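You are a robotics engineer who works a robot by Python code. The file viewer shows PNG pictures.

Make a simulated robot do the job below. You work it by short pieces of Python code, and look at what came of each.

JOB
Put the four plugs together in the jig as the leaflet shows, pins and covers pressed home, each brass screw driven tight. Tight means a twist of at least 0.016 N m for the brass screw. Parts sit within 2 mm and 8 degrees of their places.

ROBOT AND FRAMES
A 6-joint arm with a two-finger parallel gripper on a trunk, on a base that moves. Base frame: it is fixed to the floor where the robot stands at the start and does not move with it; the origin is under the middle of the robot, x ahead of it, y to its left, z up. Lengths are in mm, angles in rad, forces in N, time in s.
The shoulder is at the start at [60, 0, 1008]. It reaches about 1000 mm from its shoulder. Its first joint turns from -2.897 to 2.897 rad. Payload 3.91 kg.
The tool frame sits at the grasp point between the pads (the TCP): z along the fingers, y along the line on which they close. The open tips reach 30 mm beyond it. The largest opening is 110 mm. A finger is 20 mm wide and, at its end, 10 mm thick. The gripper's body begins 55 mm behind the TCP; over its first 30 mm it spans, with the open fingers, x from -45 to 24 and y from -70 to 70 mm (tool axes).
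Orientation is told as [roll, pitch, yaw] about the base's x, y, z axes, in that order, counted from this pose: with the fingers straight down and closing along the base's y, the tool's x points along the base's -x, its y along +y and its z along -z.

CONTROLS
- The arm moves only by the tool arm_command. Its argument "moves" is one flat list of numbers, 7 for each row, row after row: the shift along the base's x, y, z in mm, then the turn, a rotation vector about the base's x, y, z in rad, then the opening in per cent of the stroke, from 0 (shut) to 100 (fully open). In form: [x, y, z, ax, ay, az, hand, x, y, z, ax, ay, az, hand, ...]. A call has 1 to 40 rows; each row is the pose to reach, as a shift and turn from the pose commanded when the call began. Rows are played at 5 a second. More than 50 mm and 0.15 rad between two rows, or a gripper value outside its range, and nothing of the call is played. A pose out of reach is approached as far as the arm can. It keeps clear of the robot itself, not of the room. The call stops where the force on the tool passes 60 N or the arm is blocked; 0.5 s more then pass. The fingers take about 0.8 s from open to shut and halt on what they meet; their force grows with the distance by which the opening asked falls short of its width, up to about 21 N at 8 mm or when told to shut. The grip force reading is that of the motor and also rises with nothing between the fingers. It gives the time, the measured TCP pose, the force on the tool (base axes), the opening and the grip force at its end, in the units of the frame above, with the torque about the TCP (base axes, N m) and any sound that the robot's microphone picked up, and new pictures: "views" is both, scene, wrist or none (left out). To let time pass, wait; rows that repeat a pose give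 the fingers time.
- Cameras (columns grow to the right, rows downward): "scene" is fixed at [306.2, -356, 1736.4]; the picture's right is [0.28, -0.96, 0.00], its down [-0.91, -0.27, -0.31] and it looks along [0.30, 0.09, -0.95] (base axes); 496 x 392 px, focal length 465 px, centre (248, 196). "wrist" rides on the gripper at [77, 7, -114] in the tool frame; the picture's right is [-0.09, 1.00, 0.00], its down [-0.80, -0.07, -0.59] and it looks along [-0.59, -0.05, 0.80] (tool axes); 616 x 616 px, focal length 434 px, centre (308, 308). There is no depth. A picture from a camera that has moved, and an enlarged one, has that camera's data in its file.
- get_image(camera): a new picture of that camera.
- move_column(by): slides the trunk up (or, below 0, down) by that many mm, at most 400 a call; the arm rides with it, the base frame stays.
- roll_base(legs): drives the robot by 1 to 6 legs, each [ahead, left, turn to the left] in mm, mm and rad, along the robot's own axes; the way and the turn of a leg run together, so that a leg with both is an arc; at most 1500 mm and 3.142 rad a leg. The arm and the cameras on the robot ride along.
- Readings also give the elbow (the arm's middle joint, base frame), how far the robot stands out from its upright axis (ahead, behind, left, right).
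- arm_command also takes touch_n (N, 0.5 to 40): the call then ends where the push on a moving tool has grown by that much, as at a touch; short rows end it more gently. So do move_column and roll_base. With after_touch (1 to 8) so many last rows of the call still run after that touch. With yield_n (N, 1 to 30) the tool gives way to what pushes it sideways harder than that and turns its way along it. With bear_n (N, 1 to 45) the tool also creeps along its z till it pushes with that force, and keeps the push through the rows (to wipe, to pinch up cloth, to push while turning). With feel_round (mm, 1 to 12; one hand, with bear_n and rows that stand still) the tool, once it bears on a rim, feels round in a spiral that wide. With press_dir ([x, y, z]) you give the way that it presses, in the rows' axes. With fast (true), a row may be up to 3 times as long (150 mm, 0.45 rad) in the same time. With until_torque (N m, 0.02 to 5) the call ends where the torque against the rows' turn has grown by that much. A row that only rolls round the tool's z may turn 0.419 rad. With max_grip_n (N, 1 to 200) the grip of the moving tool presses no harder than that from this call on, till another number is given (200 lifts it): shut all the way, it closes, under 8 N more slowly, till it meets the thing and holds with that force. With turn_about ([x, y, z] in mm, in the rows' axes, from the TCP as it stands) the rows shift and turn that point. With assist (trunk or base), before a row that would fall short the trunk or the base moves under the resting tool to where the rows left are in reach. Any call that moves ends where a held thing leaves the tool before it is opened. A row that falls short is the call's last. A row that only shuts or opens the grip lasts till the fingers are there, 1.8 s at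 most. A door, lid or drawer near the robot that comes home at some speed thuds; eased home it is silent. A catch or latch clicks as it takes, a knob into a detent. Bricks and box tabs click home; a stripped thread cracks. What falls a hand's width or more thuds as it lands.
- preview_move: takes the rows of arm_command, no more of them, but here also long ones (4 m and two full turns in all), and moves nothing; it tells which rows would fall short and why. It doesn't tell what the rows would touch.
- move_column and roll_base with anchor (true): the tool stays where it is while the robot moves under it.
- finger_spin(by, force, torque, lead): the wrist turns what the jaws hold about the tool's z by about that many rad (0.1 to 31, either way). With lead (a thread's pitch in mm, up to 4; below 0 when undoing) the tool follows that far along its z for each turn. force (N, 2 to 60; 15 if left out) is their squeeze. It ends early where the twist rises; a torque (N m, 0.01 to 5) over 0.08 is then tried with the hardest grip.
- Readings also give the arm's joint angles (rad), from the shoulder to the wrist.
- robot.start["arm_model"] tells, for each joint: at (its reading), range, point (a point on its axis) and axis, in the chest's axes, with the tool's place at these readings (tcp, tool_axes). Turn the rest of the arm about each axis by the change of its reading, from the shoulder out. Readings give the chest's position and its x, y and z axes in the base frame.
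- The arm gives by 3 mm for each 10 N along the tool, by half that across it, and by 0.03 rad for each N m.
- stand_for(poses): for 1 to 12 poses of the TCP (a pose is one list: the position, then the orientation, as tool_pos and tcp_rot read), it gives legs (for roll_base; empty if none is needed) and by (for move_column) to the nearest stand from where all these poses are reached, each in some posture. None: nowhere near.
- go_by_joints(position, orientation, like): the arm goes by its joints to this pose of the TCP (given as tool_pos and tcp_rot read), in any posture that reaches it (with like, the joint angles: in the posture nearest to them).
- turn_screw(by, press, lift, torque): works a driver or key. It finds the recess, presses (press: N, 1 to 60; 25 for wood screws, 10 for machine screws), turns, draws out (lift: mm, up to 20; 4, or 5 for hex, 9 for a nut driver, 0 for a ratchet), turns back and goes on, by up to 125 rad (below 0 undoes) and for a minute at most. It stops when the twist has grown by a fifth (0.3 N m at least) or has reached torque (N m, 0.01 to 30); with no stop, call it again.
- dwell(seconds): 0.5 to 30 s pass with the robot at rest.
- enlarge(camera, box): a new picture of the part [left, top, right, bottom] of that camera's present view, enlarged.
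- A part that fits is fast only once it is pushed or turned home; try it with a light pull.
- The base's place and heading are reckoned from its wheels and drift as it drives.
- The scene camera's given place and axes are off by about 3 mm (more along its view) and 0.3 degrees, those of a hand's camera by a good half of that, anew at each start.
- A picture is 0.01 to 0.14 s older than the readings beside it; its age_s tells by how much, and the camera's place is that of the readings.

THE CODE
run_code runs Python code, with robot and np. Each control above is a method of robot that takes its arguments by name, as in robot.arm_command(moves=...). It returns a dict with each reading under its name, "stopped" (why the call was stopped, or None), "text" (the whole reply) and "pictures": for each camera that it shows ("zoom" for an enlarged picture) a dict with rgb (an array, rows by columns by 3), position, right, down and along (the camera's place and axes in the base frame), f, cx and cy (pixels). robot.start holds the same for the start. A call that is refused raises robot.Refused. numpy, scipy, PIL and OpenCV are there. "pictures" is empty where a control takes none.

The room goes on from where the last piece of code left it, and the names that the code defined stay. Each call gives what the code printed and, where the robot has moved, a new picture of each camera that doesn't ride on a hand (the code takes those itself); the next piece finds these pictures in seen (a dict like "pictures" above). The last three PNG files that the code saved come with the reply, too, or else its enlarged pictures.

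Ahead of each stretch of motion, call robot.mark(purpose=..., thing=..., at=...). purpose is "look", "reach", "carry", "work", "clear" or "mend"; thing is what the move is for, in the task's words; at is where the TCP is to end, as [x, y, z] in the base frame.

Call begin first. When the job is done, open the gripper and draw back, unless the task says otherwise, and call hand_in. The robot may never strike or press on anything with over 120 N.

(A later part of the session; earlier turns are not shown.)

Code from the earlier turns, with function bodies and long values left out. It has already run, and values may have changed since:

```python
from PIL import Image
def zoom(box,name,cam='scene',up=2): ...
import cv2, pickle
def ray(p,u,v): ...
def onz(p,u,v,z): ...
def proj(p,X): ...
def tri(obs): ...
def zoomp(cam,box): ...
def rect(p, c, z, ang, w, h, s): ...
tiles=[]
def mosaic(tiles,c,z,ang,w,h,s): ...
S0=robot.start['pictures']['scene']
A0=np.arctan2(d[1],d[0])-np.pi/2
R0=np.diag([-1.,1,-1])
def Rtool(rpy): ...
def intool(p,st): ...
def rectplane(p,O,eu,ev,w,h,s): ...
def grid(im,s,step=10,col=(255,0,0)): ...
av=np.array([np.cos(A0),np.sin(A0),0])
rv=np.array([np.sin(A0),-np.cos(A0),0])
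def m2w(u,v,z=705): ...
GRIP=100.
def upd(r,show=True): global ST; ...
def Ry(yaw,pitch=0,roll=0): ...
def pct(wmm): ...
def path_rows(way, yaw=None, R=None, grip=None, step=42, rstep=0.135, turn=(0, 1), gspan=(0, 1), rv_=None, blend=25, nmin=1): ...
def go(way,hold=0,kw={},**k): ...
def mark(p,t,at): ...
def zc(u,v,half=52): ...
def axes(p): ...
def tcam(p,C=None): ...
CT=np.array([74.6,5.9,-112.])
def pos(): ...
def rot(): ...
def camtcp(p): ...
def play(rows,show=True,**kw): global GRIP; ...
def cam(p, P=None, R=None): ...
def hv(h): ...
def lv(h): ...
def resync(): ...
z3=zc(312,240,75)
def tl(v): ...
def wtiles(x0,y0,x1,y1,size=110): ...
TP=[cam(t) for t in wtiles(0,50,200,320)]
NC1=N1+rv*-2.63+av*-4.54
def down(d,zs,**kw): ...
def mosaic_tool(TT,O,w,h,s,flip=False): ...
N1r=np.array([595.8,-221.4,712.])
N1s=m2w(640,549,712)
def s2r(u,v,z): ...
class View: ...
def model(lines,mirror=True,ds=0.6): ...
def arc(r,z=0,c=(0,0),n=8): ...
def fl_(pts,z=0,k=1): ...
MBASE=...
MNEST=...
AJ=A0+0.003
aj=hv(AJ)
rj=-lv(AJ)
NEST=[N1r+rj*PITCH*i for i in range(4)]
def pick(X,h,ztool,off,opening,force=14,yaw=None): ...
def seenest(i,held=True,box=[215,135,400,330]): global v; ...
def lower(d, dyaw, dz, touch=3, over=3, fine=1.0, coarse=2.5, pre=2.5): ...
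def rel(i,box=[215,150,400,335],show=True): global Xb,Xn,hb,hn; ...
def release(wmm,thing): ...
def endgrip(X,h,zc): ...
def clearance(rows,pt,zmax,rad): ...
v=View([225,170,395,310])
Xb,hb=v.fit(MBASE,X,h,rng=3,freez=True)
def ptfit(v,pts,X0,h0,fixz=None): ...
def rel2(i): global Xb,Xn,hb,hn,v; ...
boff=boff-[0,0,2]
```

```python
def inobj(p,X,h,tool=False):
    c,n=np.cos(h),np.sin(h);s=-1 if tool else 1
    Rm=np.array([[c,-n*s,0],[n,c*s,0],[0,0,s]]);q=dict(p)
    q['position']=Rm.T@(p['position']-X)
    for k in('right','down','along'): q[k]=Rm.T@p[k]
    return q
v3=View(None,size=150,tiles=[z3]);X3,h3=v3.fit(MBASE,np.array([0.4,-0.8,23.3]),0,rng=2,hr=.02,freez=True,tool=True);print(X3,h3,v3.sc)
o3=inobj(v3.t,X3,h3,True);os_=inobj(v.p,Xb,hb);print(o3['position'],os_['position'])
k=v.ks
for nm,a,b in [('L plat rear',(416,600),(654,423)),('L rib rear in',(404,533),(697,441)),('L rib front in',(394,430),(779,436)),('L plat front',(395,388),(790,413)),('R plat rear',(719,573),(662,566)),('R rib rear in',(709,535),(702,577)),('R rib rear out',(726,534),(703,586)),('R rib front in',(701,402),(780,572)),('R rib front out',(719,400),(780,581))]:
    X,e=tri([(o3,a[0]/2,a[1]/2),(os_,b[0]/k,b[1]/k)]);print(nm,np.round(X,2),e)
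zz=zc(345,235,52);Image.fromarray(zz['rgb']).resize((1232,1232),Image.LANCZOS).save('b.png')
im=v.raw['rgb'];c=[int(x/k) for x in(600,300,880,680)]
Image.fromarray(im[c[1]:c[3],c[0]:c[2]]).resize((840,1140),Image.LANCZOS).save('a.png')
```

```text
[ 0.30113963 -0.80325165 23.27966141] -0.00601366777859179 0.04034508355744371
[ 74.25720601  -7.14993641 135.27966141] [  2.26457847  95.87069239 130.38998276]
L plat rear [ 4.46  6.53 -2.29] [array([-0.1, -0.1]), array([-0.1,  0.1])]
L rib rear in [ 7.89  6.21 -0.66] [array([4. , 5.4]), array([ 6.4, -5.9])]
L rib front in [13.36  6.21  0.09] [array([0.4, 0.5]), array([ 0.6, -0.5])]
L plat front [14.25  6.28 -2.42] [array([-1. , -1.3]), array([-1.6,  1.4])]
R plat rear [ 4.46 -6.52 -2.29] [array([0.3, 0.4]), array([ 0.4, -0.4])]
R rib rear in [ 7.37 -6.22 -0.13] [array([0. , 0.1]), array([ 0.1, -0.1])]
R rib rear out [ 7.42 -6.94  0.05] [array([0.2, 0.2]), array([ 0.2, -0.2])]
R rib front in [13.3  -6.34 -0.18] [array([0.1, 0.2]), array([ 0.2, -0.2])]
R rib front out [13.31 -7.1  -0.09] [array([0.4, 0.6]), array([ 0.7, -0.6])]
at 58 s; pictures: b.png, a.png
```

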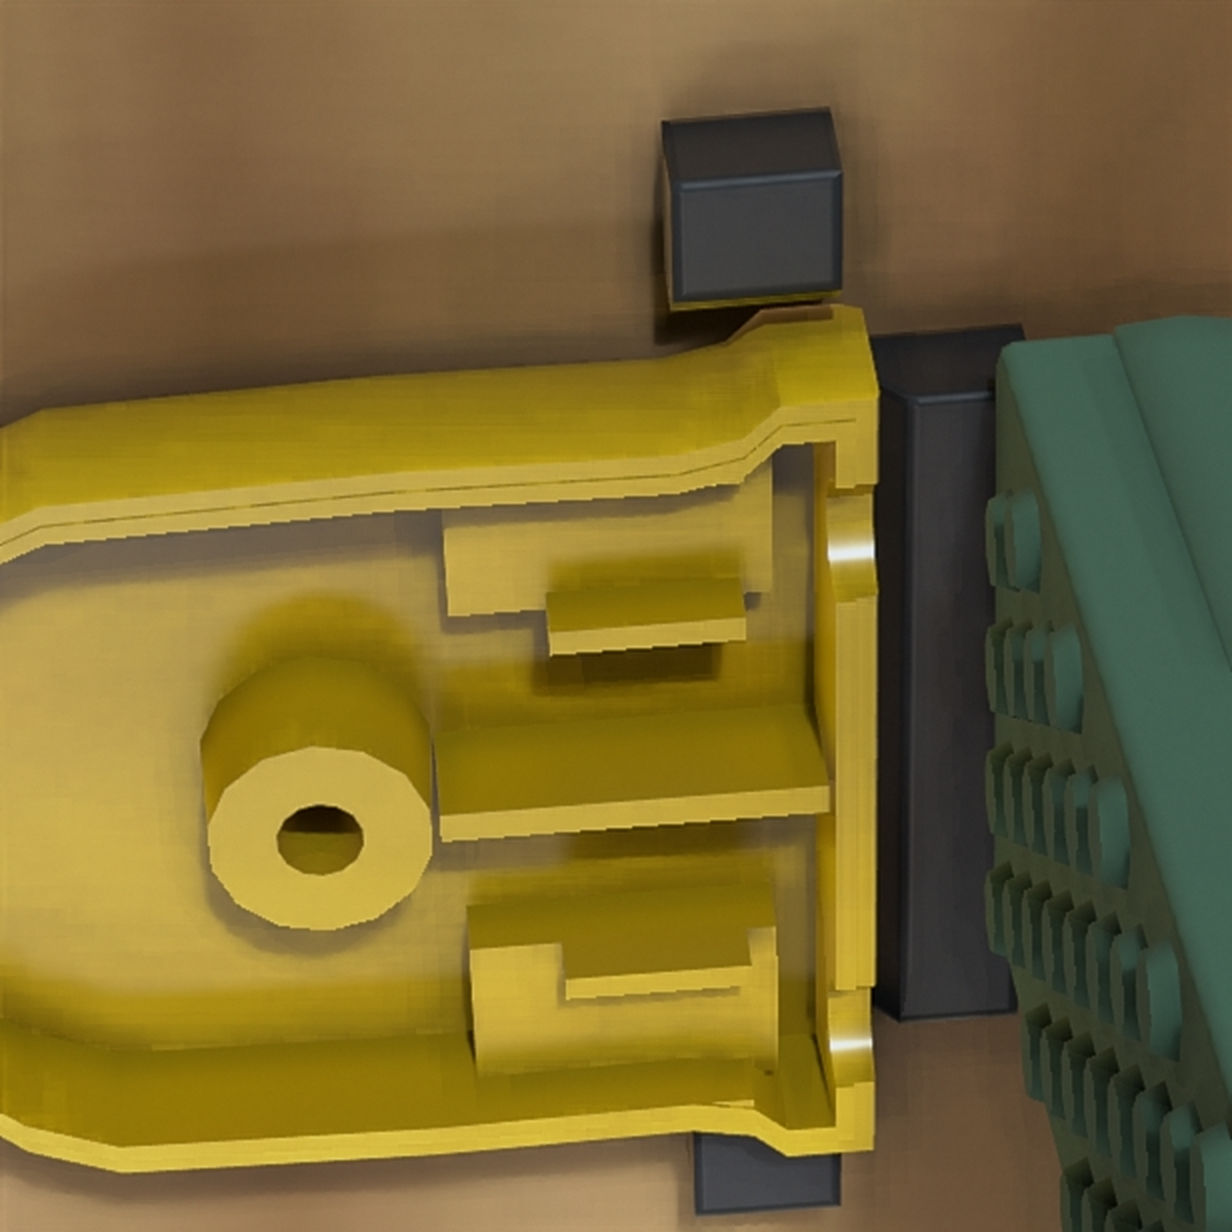

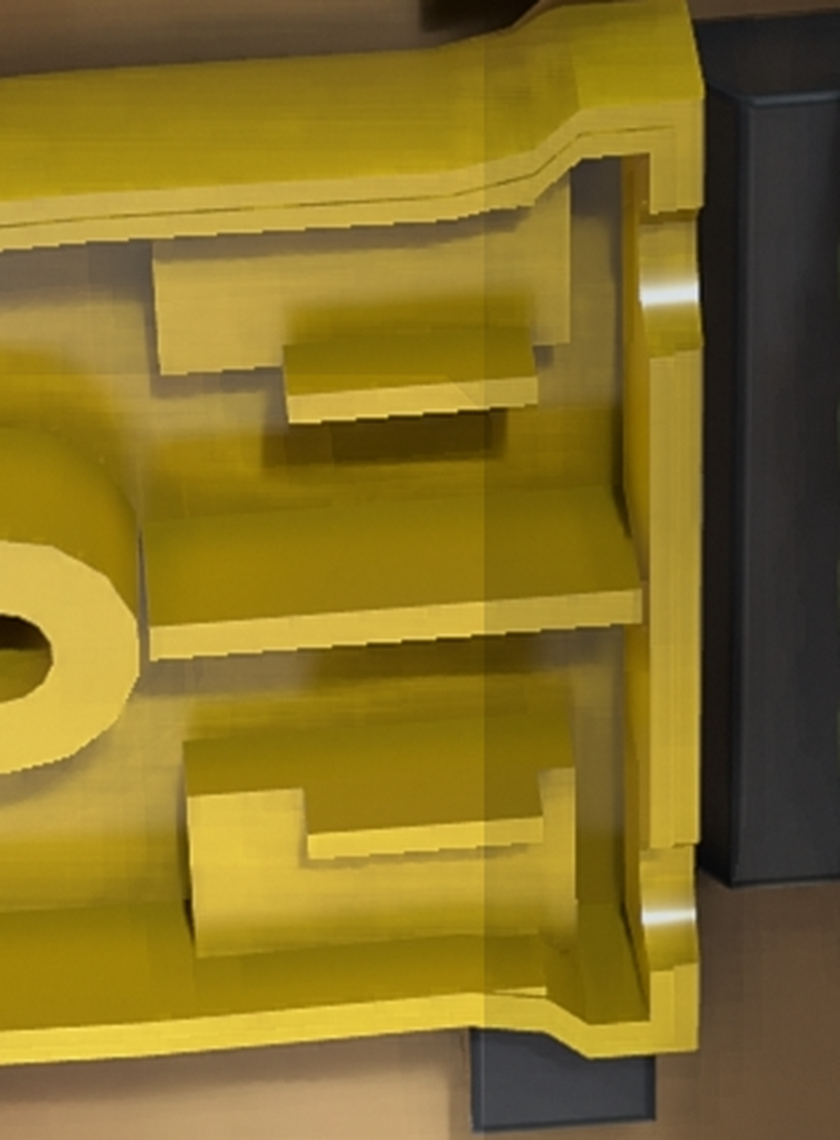

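```python
lz=zoomp('scene',[360,170,443,240])
src=np.float32([(362,148),(879,691),(759,773),(265,248)])/2-.5
s=6.5;Lx=229.0;Ly=79.0
dst=np.float32([(0,0),(Lx,0),(Lx,Ly),(0,Ly)])*s+[10,100]
H=cv2.getPerspectiveTransform(src,np.float32(dst))
im=cv2.warpPerspective(lz['rgb'],H,(int(Lx*s+20),int(Ly*s+120)),flags=cv2.INTER_CUBIC)
Image.fromarray(im).save('a.png')
im=mosaic(TP,s2r(450,500,718),718,A0,110,120,9);Image.fromarray(grid(im,9,5)).save('b.png')
im=mosaic(tiles,m2w(420,510,718),718,A0,140,140,8);Image.fromarray(grid(im,8,10)).save('c.png')
```

```text
at 58 s; pictures: a.png, b.png, c.png
```

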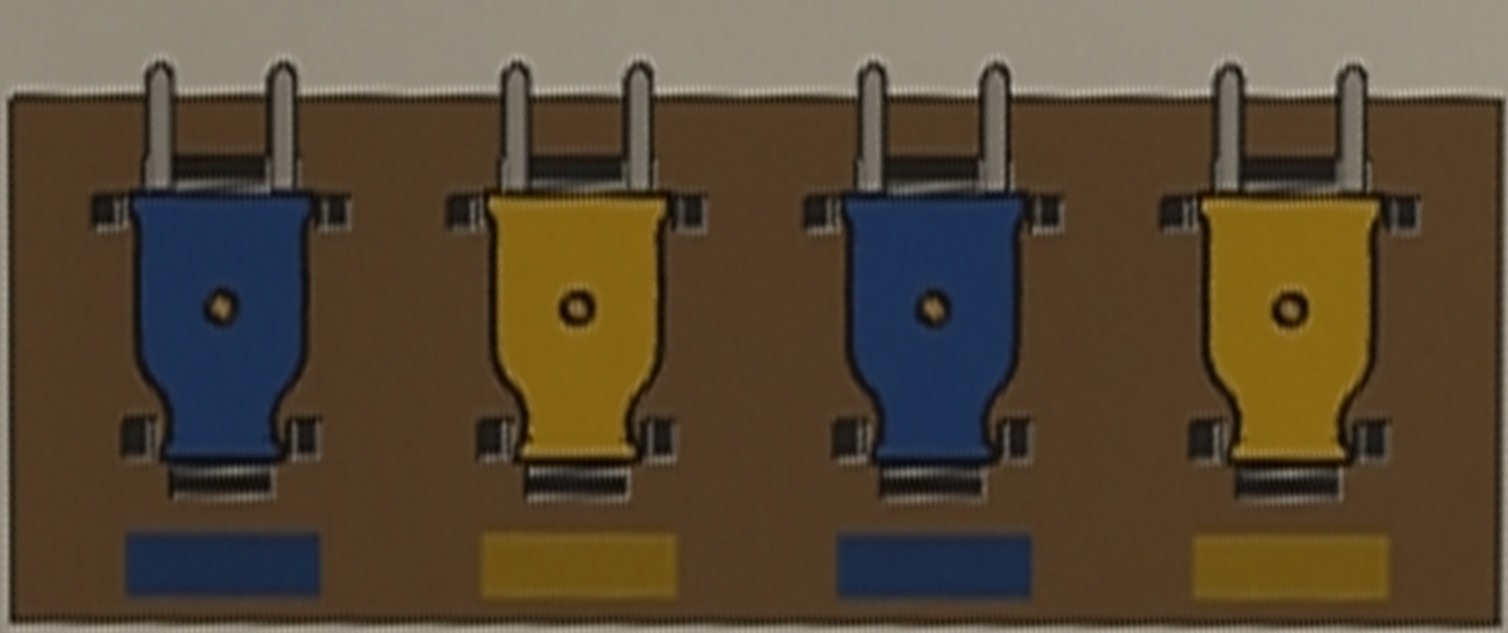

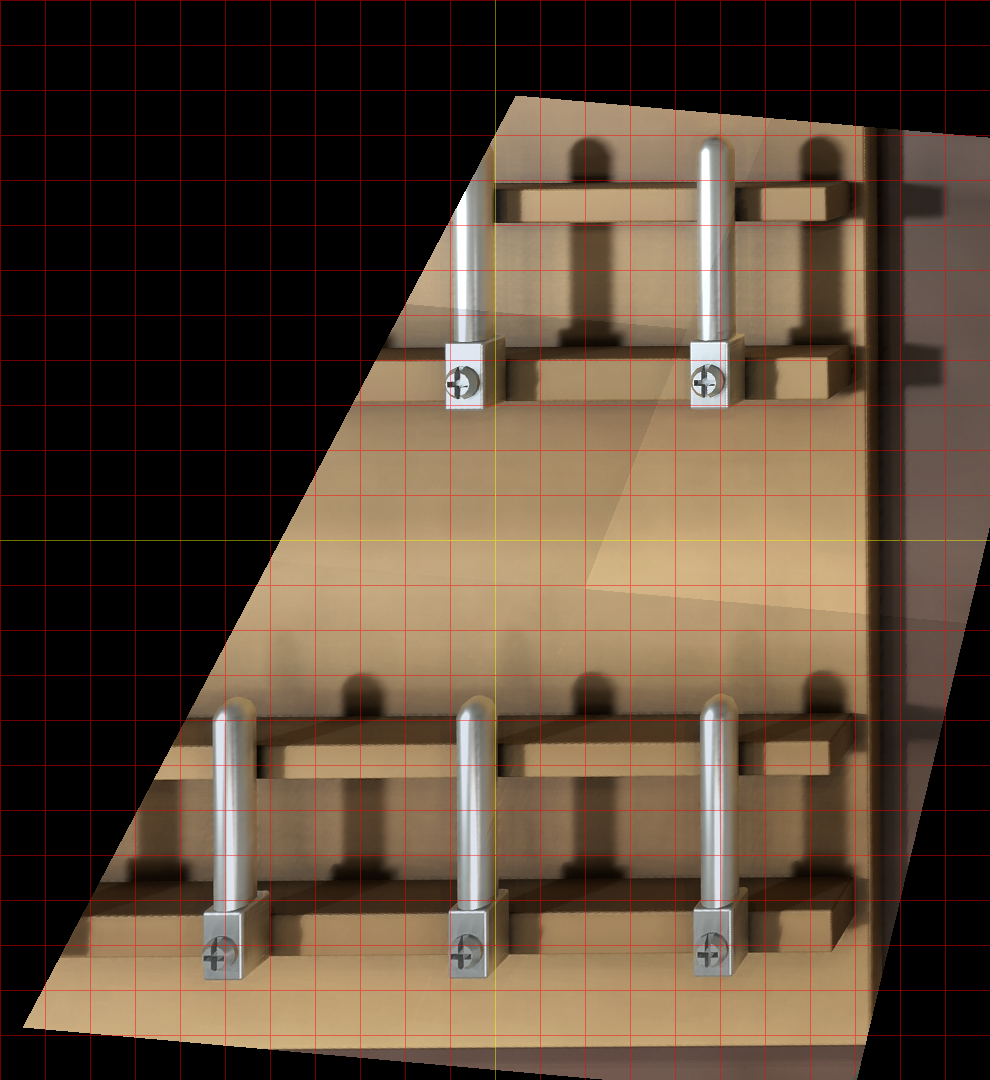

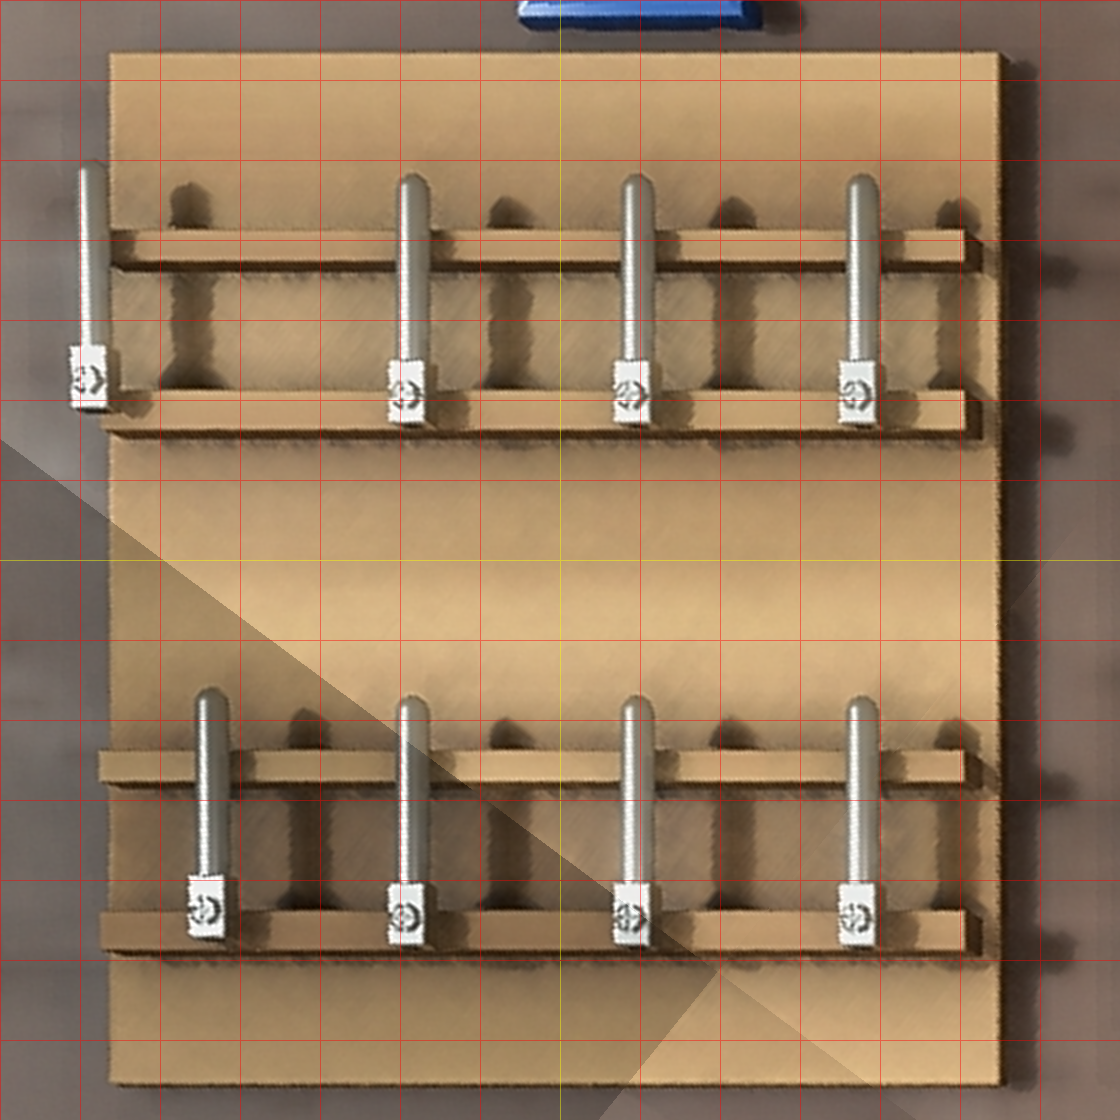

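```python
Cc=m2w(420,510,718);o=S0['position']
def pinw(u,v,z=715):
    X=Cc+rv*(u-560)/8+av*(560-v)/8;X=o+(X-o)*(z-o[2])/(718-o[2]);Y=N1r+0.988*(X-N1s);Y[2]=z;return Y
PINS=[pinw(*q) for q in [(856,914),(631,914),(405,914),(205,908),(856,392),(631,392),(405,392),(88,377)]]
print(np.round(PINS,1))
G=PINS[0]+aj*17.7;G[2]=715+30+10
mark('reach','pin',G-[0,0,14])
p=pos()
r=go([p+[0,0,30],G+[0,0,22],G],yaw=AJ,turn=(0.12,0.9),grip=pct(14),gspan=(0.2,0.7),step=35)
Image.fromarray(r['pictures']['wrist']['rgb']).save('w.png')
v=View([250,150,370,290]);v.show('a.png')
```

```text
[[ 615.4 -149.5  715. ]
 [ 631.4 -126.7  715. ]
 [ 647.4 -103.7  715. ]
 [ 662.3  -83.9  715. ]
 [ 668.3 -186.6  715. ]
 [ 684.3 -163.8  715. ]
 [ 700.4 -140.8  715. ]
 [ 724.4 -109.7  715. ]]
t 62.3 pos [627.4, -158.1, 753.5] rot [0.002, 0.002, -0.607] F [-0.7, -0.3, 0.2] w 14.1 g 0.0 stop None {}
  cmd [ 629.9 -159.6  755. ] read-cmd [-2.5  1.5 -1.5] cam-cmd [-1.2  0.5 -0.4] mrad [2.8 0.5 1.2] [3.2 3.3 2.5]
at 62 s; pictures: scene, w.png, a.png
```

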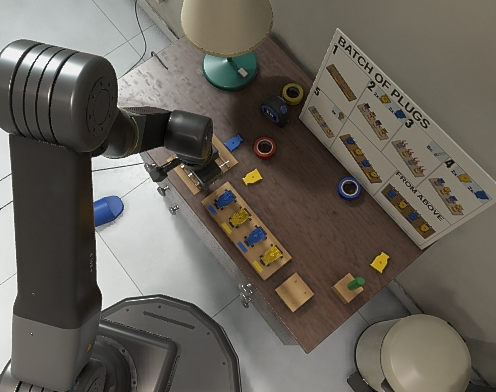

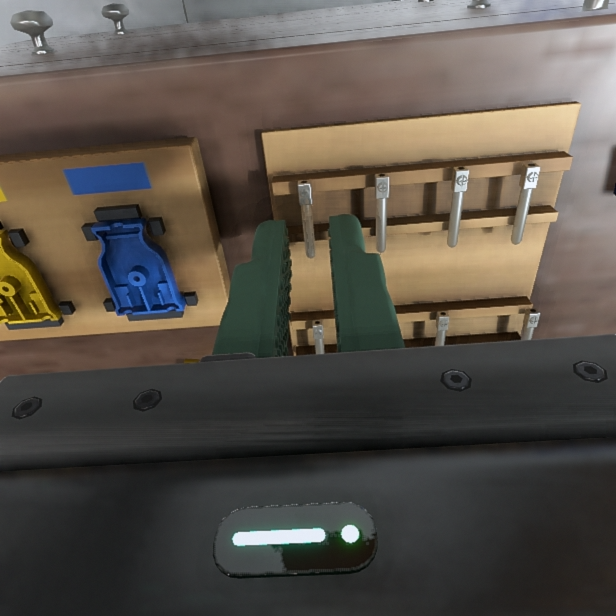

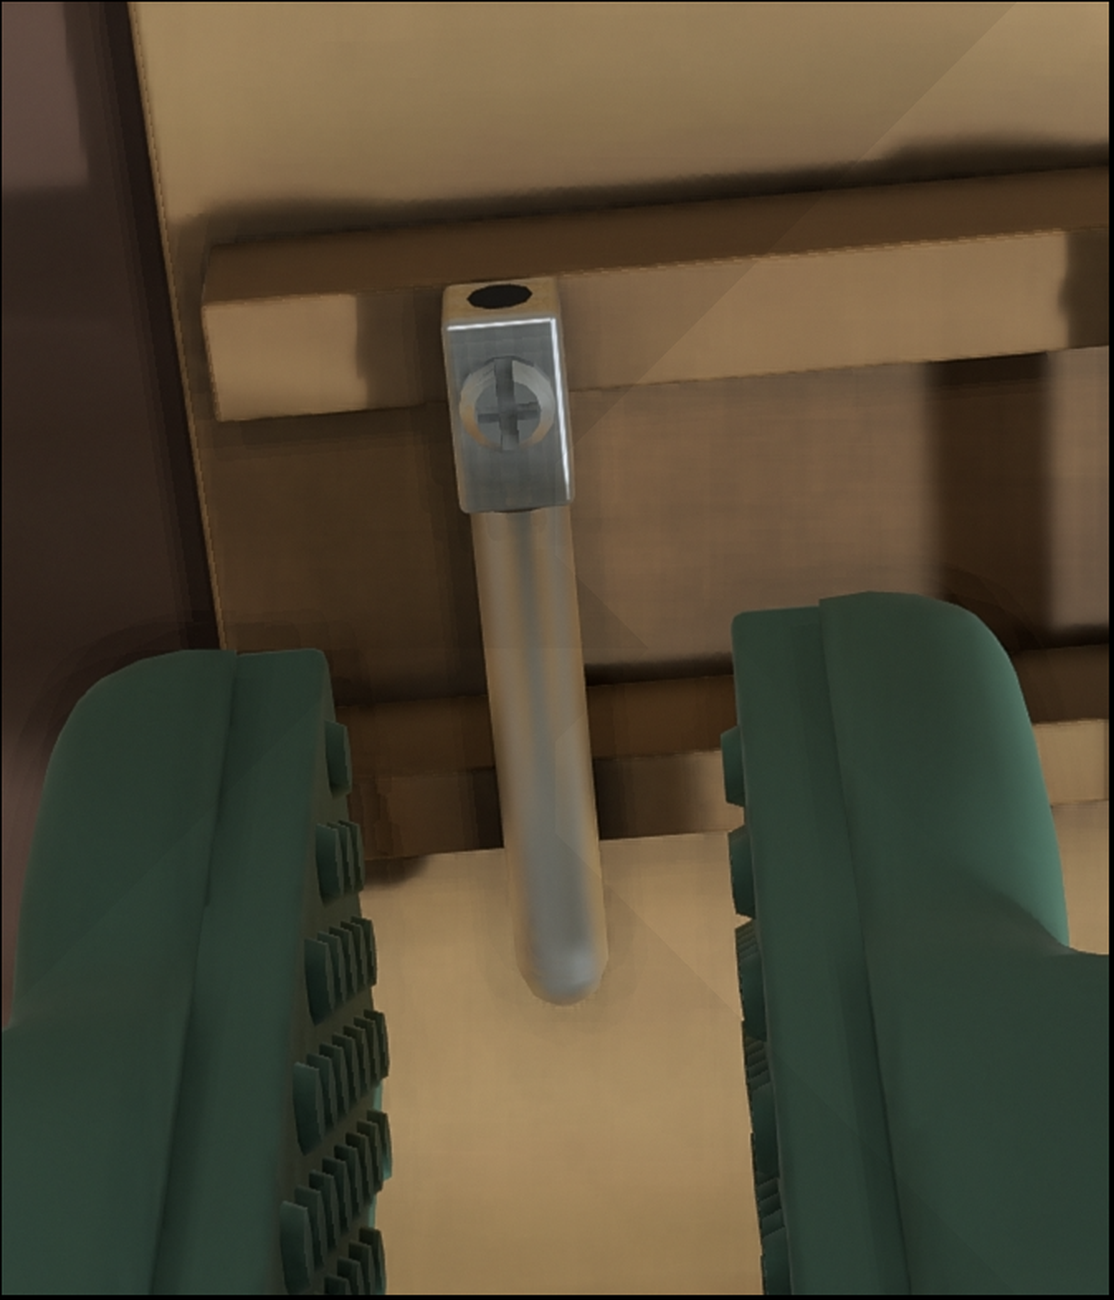

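```python
vp=v
vn=View([55,150,215,335]);Xn,hn=vn.fit(MNEST,NEST[0],AJ,rng=4,hr=.02,freez=True);print(Xn-NEST[0],hn-AJ,vn.sc)
Xb,hb=vn.fit(MBASE,NEST[0]+aj*3+[0,0,6.7],AJ,rng=4,hr=.02,freez=True);print('base-nest',(Xb-Xn)@aj-3,(Xb-Xn)@rj,(Xb-Xn)[2],hb-hn)
vn.show('c.png',800)
# earlier view
Pold=np.array([597.8,-227.1,765.]);Pold=TP[0]['position']-(Ry(A0+np.pi).as_matrix()@R0)@CT
vo=View(None,tiles=TP,P=Pold,R=Ry(A0+np.pi))
Xo=NC1.copy();Xo[2]=709.5;Xo=vo.p['position']+(np.r_[NC1[:2],708.3]-vo.p['position'])*(55.1/55.5);print(Xo)
oo=inobj(vo.p,Xo,A0+0.006);on=inobj(vp.p,Xn,hn)
c=proj(vo.p,PINS[0]+aj*10).astype(int);print(c)
x0,y0=c[0]-250,c[1]-250
Image.fromarray(vo.raw['rgb'][y0:y0+500,x0:x0+500]).resize((1250,1250),Image.LANCZOS).save('b.png')
```

```text
[ 1.9672483  -1.43514232  2.14986669] -0.0003039183261952516 0.03788301688025169
base-nest -0.5604692907839937 -0.21717627339573678 6.99988882596665 0.007252557999853582
[ 595.49776399 -222.40991562  709.51585586]
[ 817 1260]
at 62 s; pictures: c.png, b.png
```

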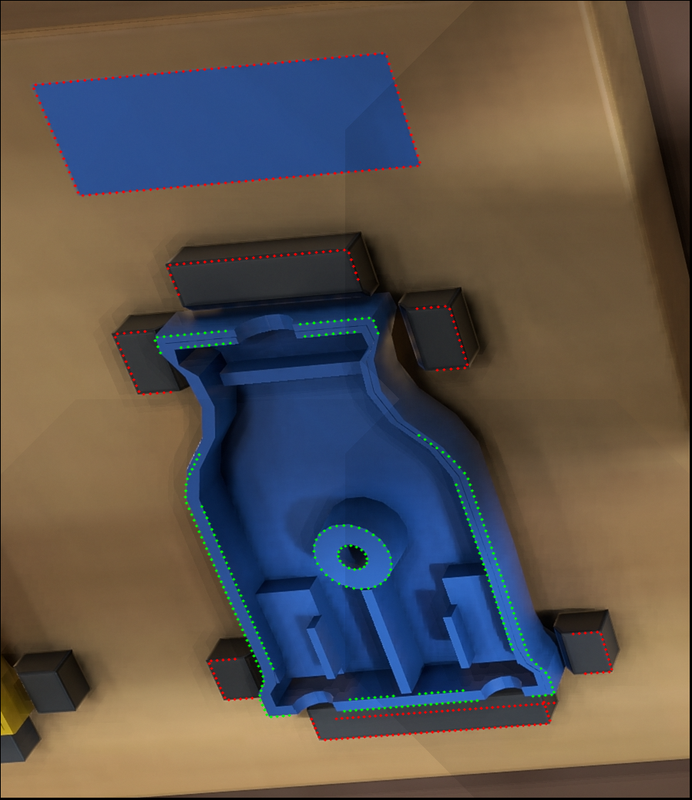

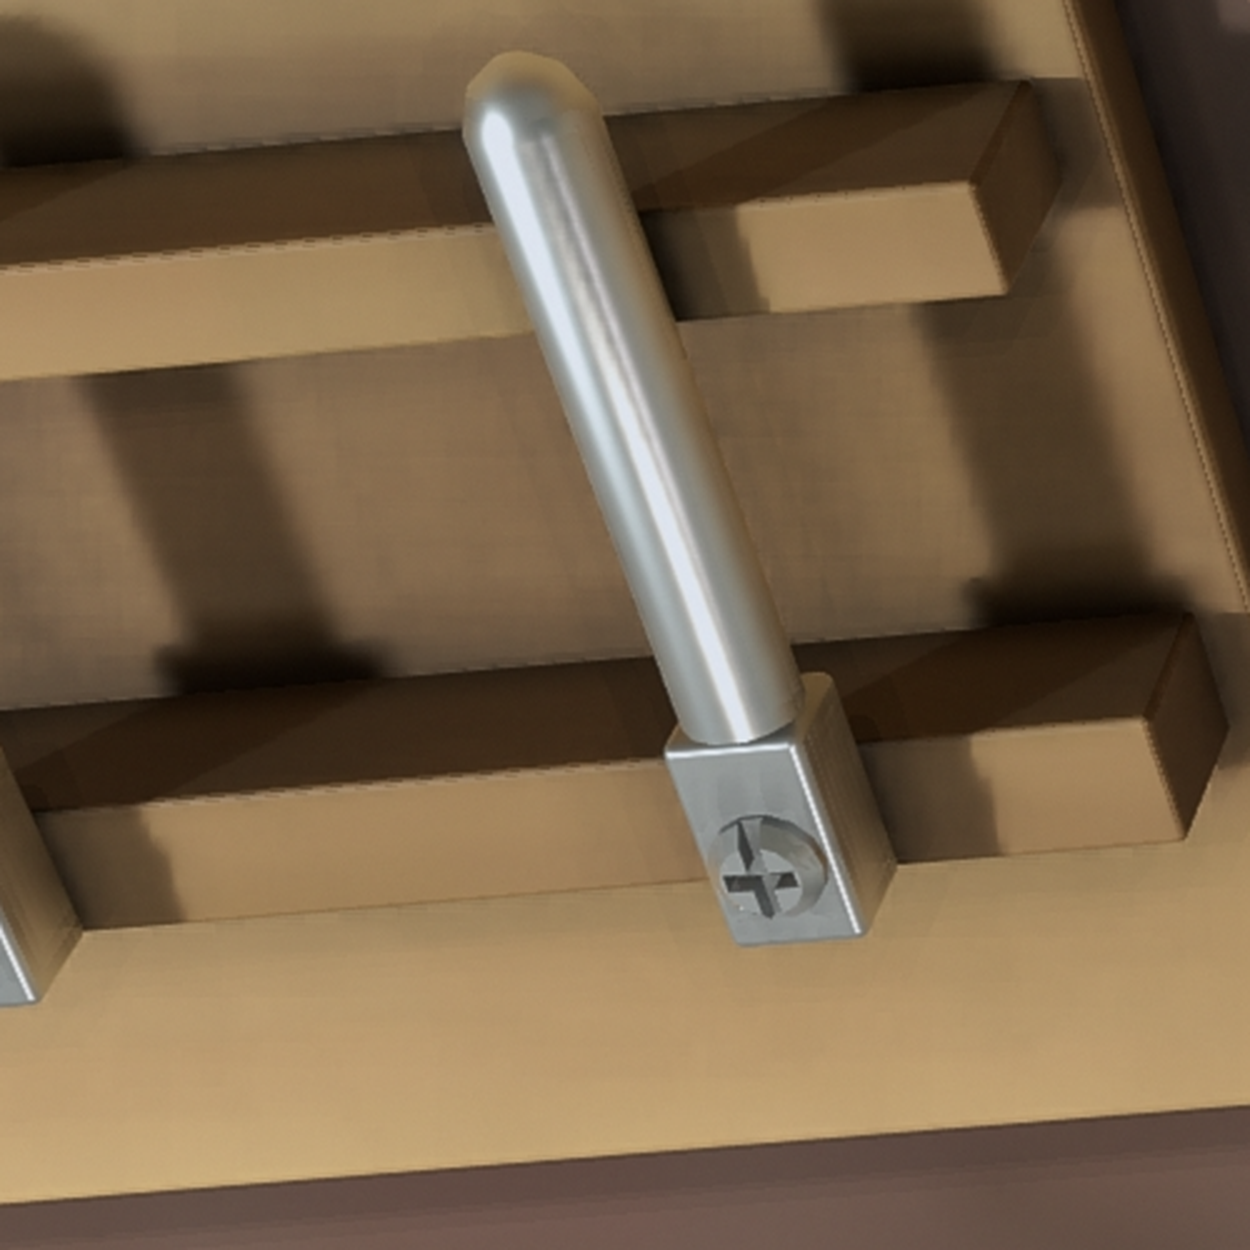

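```python
k=vp.ks
res={}
for nm,a,b in [('rr',(445,328),(862,935)),('rl',(557,318),(737,945)),('fr',(462,512),(792,743)),('fl',(573,502),(667,752)),('rail r',(203,308),(1183,839)),('rail f',(218,420),(1143,718)),('screw',(507,411),(760,884))]:
    X,e=tri([(on,a[0]/k,a[1]/k),(oo,x0+b[0]/2.5,y0+b[1]/2.5)]);res[nm]=X;print(nm,np.round(X,2),e)
zt=res['rr'][2]
print('tip',onz(on,563/k,1004/k,zt-2.2),onz(oo,x0+515/2.5,y0+53/2.5,zt-2.2))
print('shaft',[np.round(onz(on,u/k,w_/k,zt-2.2),2) for u,w_ in [(472,520),(569,515),(513,940),(607,935)]])
im=rect(vp.p,PINS[0]+aj*10,714.2+zt,AJ,30,44,24)[0];Image.fromarray(grid(im,24,5)).save('a.png')
```

```text
rr [-28.65  68.04   3.6 ] [array([3.2, 1.4]), array([2.7, 0.6])]
rl [-28.66  72.3    3.55] [array([2.7, 1.2]), array([2.3, 0.5])]
fr [-21.14  68.02   3.55] [array([4.3, 1.9]), array([3.9, 0.9])]
fl [-21.15  72.3    3.39] [array([2.8, 1.3]), array([2.6, 0.5])]
rail r [-28.7   58.37  -0.78] [array([2.1, 0.9]), array([1.7, 0.5])]
rail f [-24.01  58.4   -0.93] [array([3.4, 1.4]), array([2.9, 0.8])]
screw [-25.6   70.17   4.76] [array([3.6, 1.6]), array([3.2, 0.7])]
tip [ 2.36571281 69.74421001  1.3952762 ] [ 2.66971745 70.21995501  1.3952762 ]
shaft [array([-20.01,  68.  ,   1.4 ]), array([-19.87,  71.87,   1.4 ]), array([-0.94, 67.88,  1.4 ]), array([-0.83, 71.9 ,  1.4 ])]
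at 62 s; pictures: a.png
```

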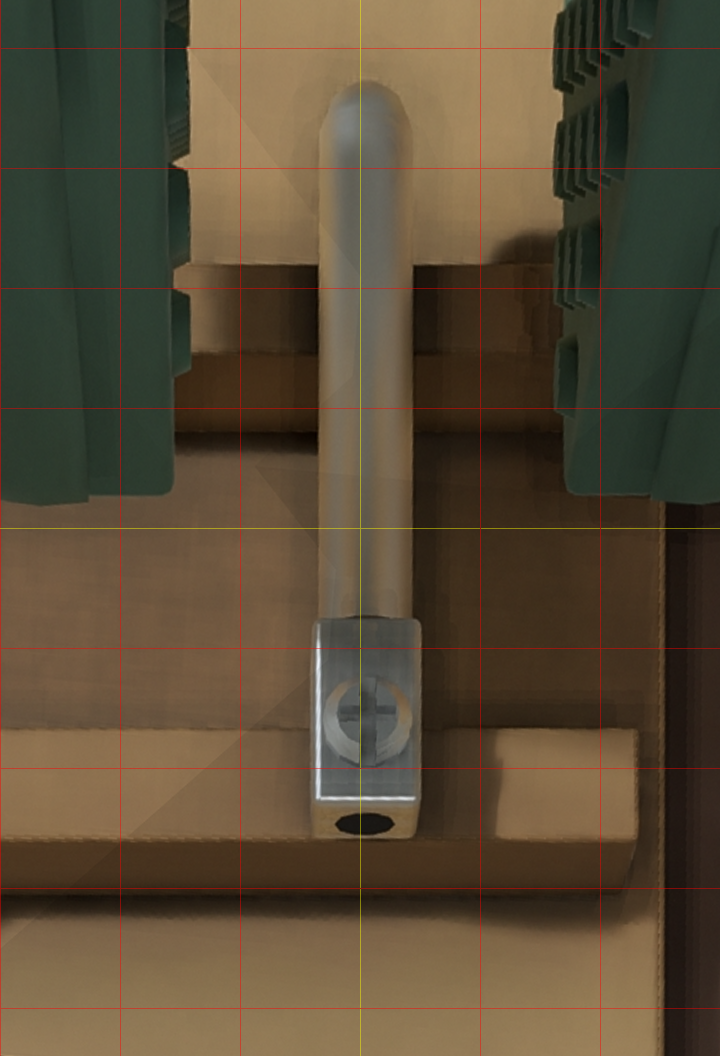

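```python
MPIN=model([[(-3.8,0,2.2),(-3.8,2.15,2.2),(3.75,2.15,2.2),(3.75,0,2.2)],[(5.5,1.97,0),(23.5,1.97,0)],[(25.1+2.05*np.cos(t),1.97*np.sin(t),0) for t in np.linspace(0,1.5,5)],[(-3.8,1.25*np.sin(t),1.25*np.cos(t)) for t in np.linspace(0,np.pi,9)],[(-3.8,0,-2.2),(-3.8,2,-2.2)]],ds=.35)
Xp0=Xn+hv(hn)*-24.9+lv(hn)*70.17+[0,0,1.35]
Xp,hp=vp.fit(MPIN,Xp0,AJ,rng=1.2,hr=.02,freez=True);print(Xp-Xp0,hp-AJ,vp.sc,Xp)
vp.show('b.png',800)
G=Xp+hv(hp)*17.7
d=G-pos();dz=pos()[2]-30-(Xp[2]-2.0);print(d,dz)
r=lower(d,hp-rot().as_euler('xyz')[2],dz,touch=2.5,coarse=3,pre=2.0,fine=.7,over=2.5)
v=View([250,170,370,300]);Xp2,hp2=v.fit(MPIN,Xp,hp,rng=2,hr=.02,freez=True,zr=1.5);print(Xp2-pos(),(Xp2-pos())@aj,(Xp2-pos())@rj,hp2-AJ,v.sc);v.show('a.png',900)
```

```text
[  2.93799553  -2.73923942 -11.40977095] 0.0006392788125179072 0.034295395207977475 [ 620.38456514 -153.76516775  704.09009575]
[  5.00465702  -4.27697879 -50.90990425] 22.909904252635897
t 64.3 pos [634.8, -162.7, 742.0] rot [0.002, 0.002, -0.607] F [0.6, -1.3, 0.3] w 14.1 g 0.1 stop stopped in row 7: the force on the tool changed by as much as was asked; the commanded pose now lies on the row's line, as far along as the tool got {}
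  cmd [ 634.9 -163.9  730. ] read-cmd [-0.1  1.2 12. ] cam-cmd [-0.9 -1.2 11.6] mrad [2.8 0.5 0.5] [ 2.6  1.9 -0.5]
[-18.27903988  13.28436753 -27.90100092] -22.591759749778948 -0.4583785547319373 -0.0007904862777587951 0.04037459292239019
at 64 s; pictures: scene, b.png, a.png
```

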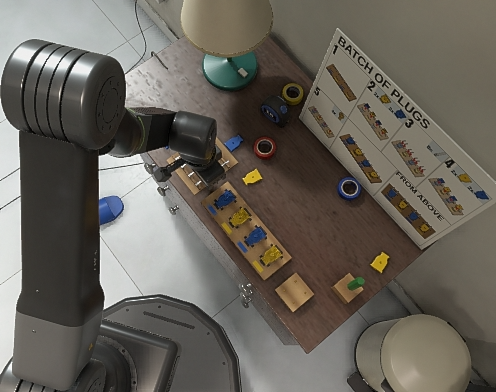

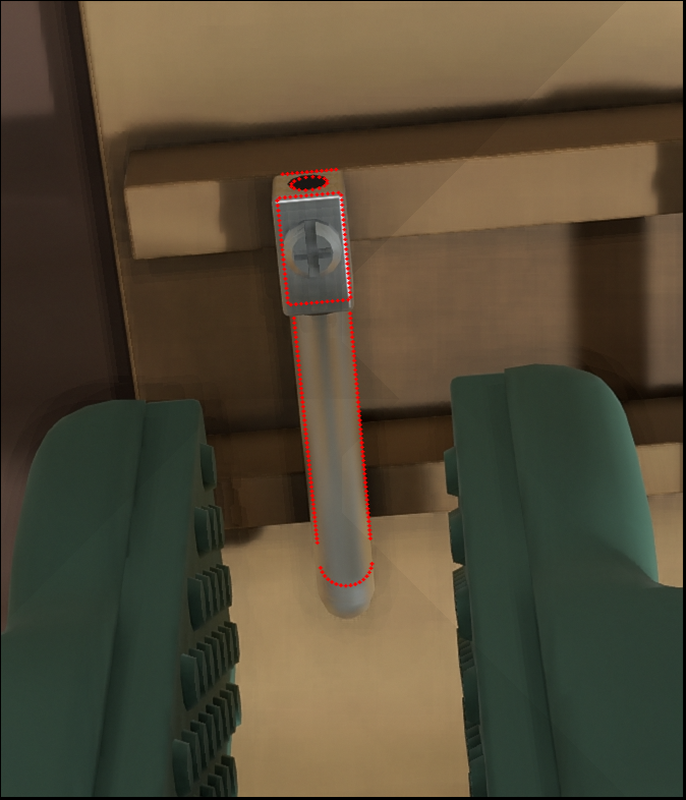

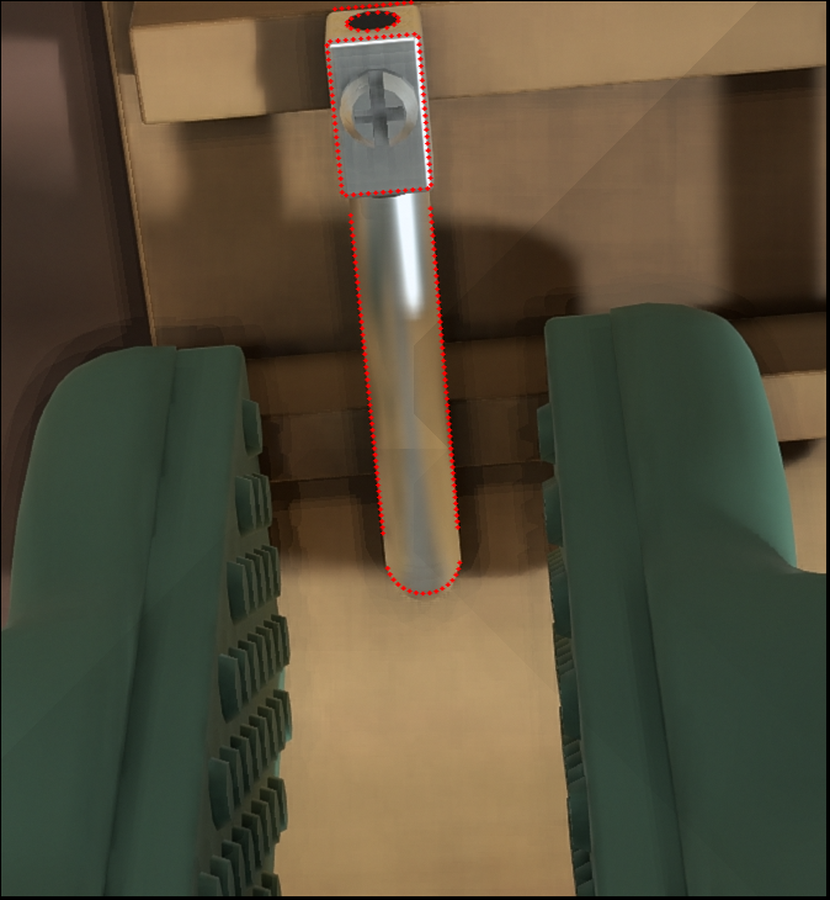

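```python
ZP=Xp2[2];print(ZP,pos())
mark('reach','pin',Xp2+aj*17.7+[0,0,28.3])
d=Xp2+hv(hp2)*17.7-pos();d[2]=0.5
r=play([[d[0]*.5,d[1]*.5,.6,0,0,0,GRIP],[*d,0,0,0,pct(10)],[*d,0,0,0,pct(10)],[*d,0,0,0,0]],max_grip_n=200)
def heldpin(box=[265,165,375,300],v_=None,z=None):
    vv=View(box) if v_ is None else v_
    yaw=rot().as_euler('xyz')[2]
    X,h=vv.fit(MPIN,pos()-hv(yaw)*17.7-[0,0,28.4 if z is None else z],yaw,rng=2.4,hr=.02)
    return X,h,vv
Xh,hh,v=heldpin();print((Xh-pos())@aj,(Xh-pos())@rj,hh-AJ,v.sc);v.show('b.png',800)
def pocket(Xb,hb,side): return Xb+hv(hb)*10.3+lv(hb)*9.42*side
BASE=[NEST[i]+aj*3+[0,0,6.7] for i in range(4)]
T=pocket(BASE[0],AJ,1)+(pos()-Xh);T[2]=BASE[0][2]+28.4+5.0
mark('carry','pin',T-[0,0,5])
p=pos()
r=go([p+[0,0,22],T+[0,0,14],T],yaw=AJ,step=25)
v=View([215,120,400,300])
Xb,hb=v.fit(MBASE,BASE[0],AJ,rng=3,hr=.02,freez=True);print('base',Xb-BASE[0],hb-AJ,v.sc)
Xh,hh,v=heldpin(v_=v);print((Xh-pos())@aj,(Xh-pos())@rj,hh-AJ,v.sc)
e=Xh-pocket(Xb,hb,1);print('pin-pocket',e@aj,e@rj,e[2],hh-hb)
v.show('a.png')
```

```text
713.379593599019 [ 634.91732712 -163.86906942  741.28059452]
t 66.4 pos [631.9, -160.2, 741.7] rot [-0.003, -0.002, -0.611] F [1.3, 0.7, 0.8] w 2.8 g 20.5 stop None {'mean force': [0.14, 0.14, 0.13]}
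  cmd [ 631.2 -160.7  741.8] read-cmd [ 0.7  0.5 -0.1] cam-cmd [-0.3  0.4  1. ] mrad [-3.6  0.1 -3.5] [-4.7  0.8 -1.2]
-17.997830622426726 0.08575835748954294 -0.014647699039120998 0.031892529009863974
t 67.8 pos [627.1, -232.1, 749.9] rot [-0.002, 0.002, -0.61] F [0.8, 0.5, -0.3] w 2.8 g 20.4 stop None {}
  cmd [ 626.9 -231.5  752.1] read-cmd [ 0.2 -0.6 -2.2] cam-cmd [ 0.  -0.3 -0. ] mrad [-0.5  2.8 -1.8] [-1.7  1.8  1.5]
base [-0.04246791  0.00739262  1.9158721 ] 0.0070407805033172455 0.03344942515847186
-17.95411941532346 0.07150050713576618 -0.013603634066264636 0.03161132466084082
pin-pocket 0.1493671967062611 0.039830439770172824 3.084127902309092 -0.02064441456958188
at 68 s; pictures: scene, b.png, a.png
```

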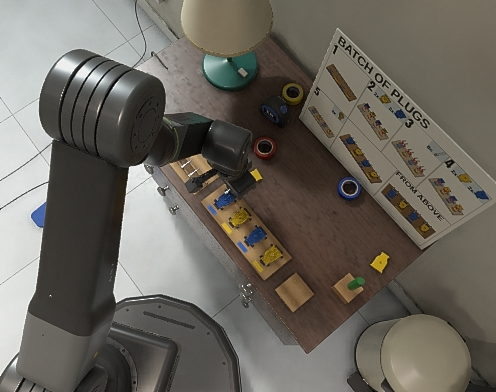

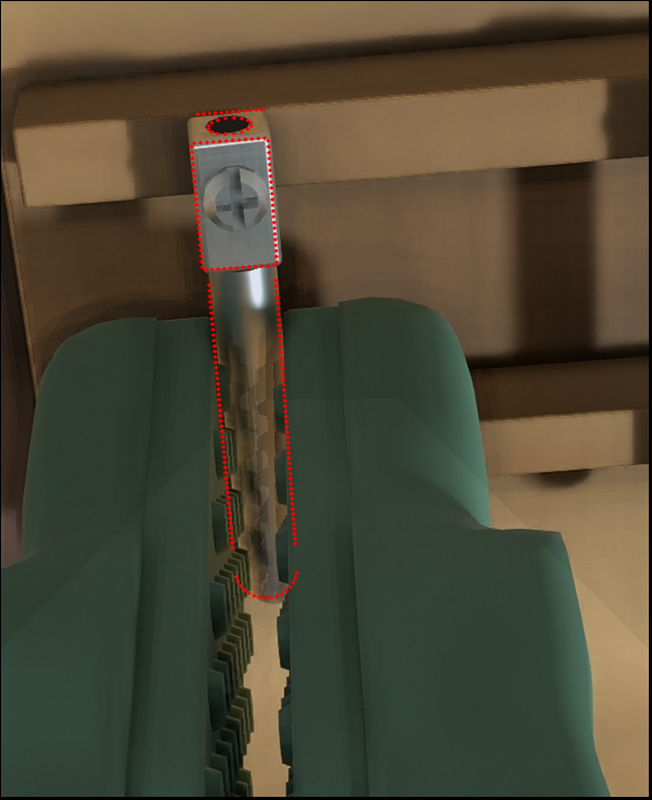

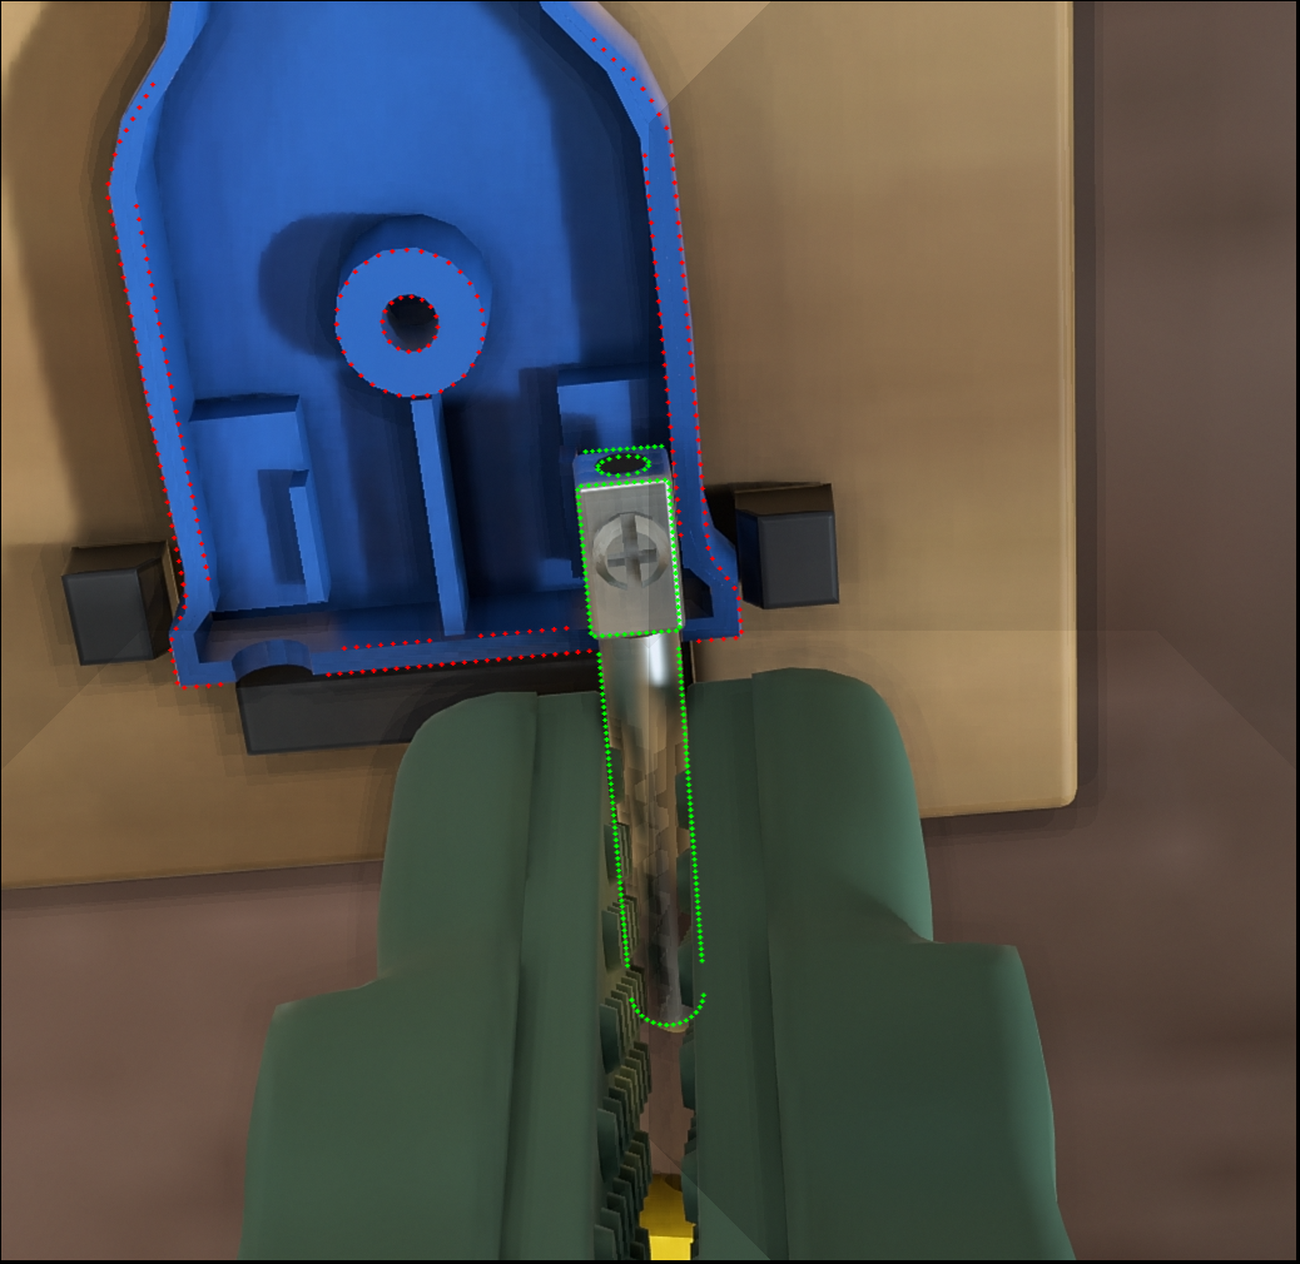

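```python
def pinrel(i,side,name='a.png',size=1100):
    global v,Xb,hb,Xh,hh,e
    box=[225,120,385,290] if side>0 else [235,120,400,290]
    v=View(box)
    Xb,hb=v.fit(MBASE,BASE[i],AJ,rng=3,hr=.02,freez=True)
    Xh,hh,v=heldpin(v_=v)
    e=Xh-pocket(Xb,hb,side)
    print('base',np.round(Xb-BASE[i],2),round(hb-AJ,4),'held',round((Xh-pos())@aj,2),round((Xh-pos())@rj,2),round(hh-AJ,4),'| pin-pocket a,r,z',np.round([e@aj,e@rj,e[2]],2))
    if name: v.show(name,size)
r=lower(-aj*0.1+lv(AJ)*0.15,0.008,3.1,touch=4,coarse=.6,fine=.5,over=2.5)
print(r['text'])
pinrel(0,1)
```

```text
t 70.8 pos [627.5, -231.8, 747.2] rot [-0.003, 0.0, -0.601] F [0.1, 0.7, -0.5] w 2.8 g 21.0 stop stopped in row 11: the force on the tool changed by as much as was asked; the commanded pose now lies on the row's line, as far along as the tool got {'heard': 'snap'}
  cmd [ 626.9 -231.3  746.5] read-cmd [ 0.6 -0.5  0.7] cam-cmd [ 0.  -0.9  2.1] mrad [-2.5  1.7 -0.8] [-1.9  3.3  2.4]
time: 70.8
tool_pos: [627.5, -231.8, 747.2]
tcp_rot: [-0.003, 0.0, -0.601]
ft_force: [0.1, 0.7, -0.5]
torque: [-0.01, 0.02, -0.01]
width: 2.8
grip_force: 21.0
joint angles: [0.124, 0.984, 0.0, 1.616, -0.003, 0.543, 0.478]
elbow: [492.6, -147.8, 1288.7]
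joints allow a turn about the tool's z of: [2.443, -3.491]
trunk travel left (down, up): [-423.0, 117.0]
robot x, y, heading: [101.7, -108.7, -0.001]
stands out: [582.0, 280.0, 280.0, 280.0]
chest position: [106.7, -108.2, 1007.5]
chest axes: [[1.0, -0.0003, -0.0015], [0.0003, 1.0, 0.0003], [0.0015, -0.0003, 1.0]]
heard: snap
stopped in row 11: the force on the tool changed by as much as was asked; the commanded pose now lies on the row's line, as far along as the tool got
base [ 0.49 -0.26  1.74] 0.0019 held -17.95 0.27 -0.0055 | pin-pocket a,r,z [-0.59  0.12 -1.44]
at 71 s; pictures: scene, a.png
```

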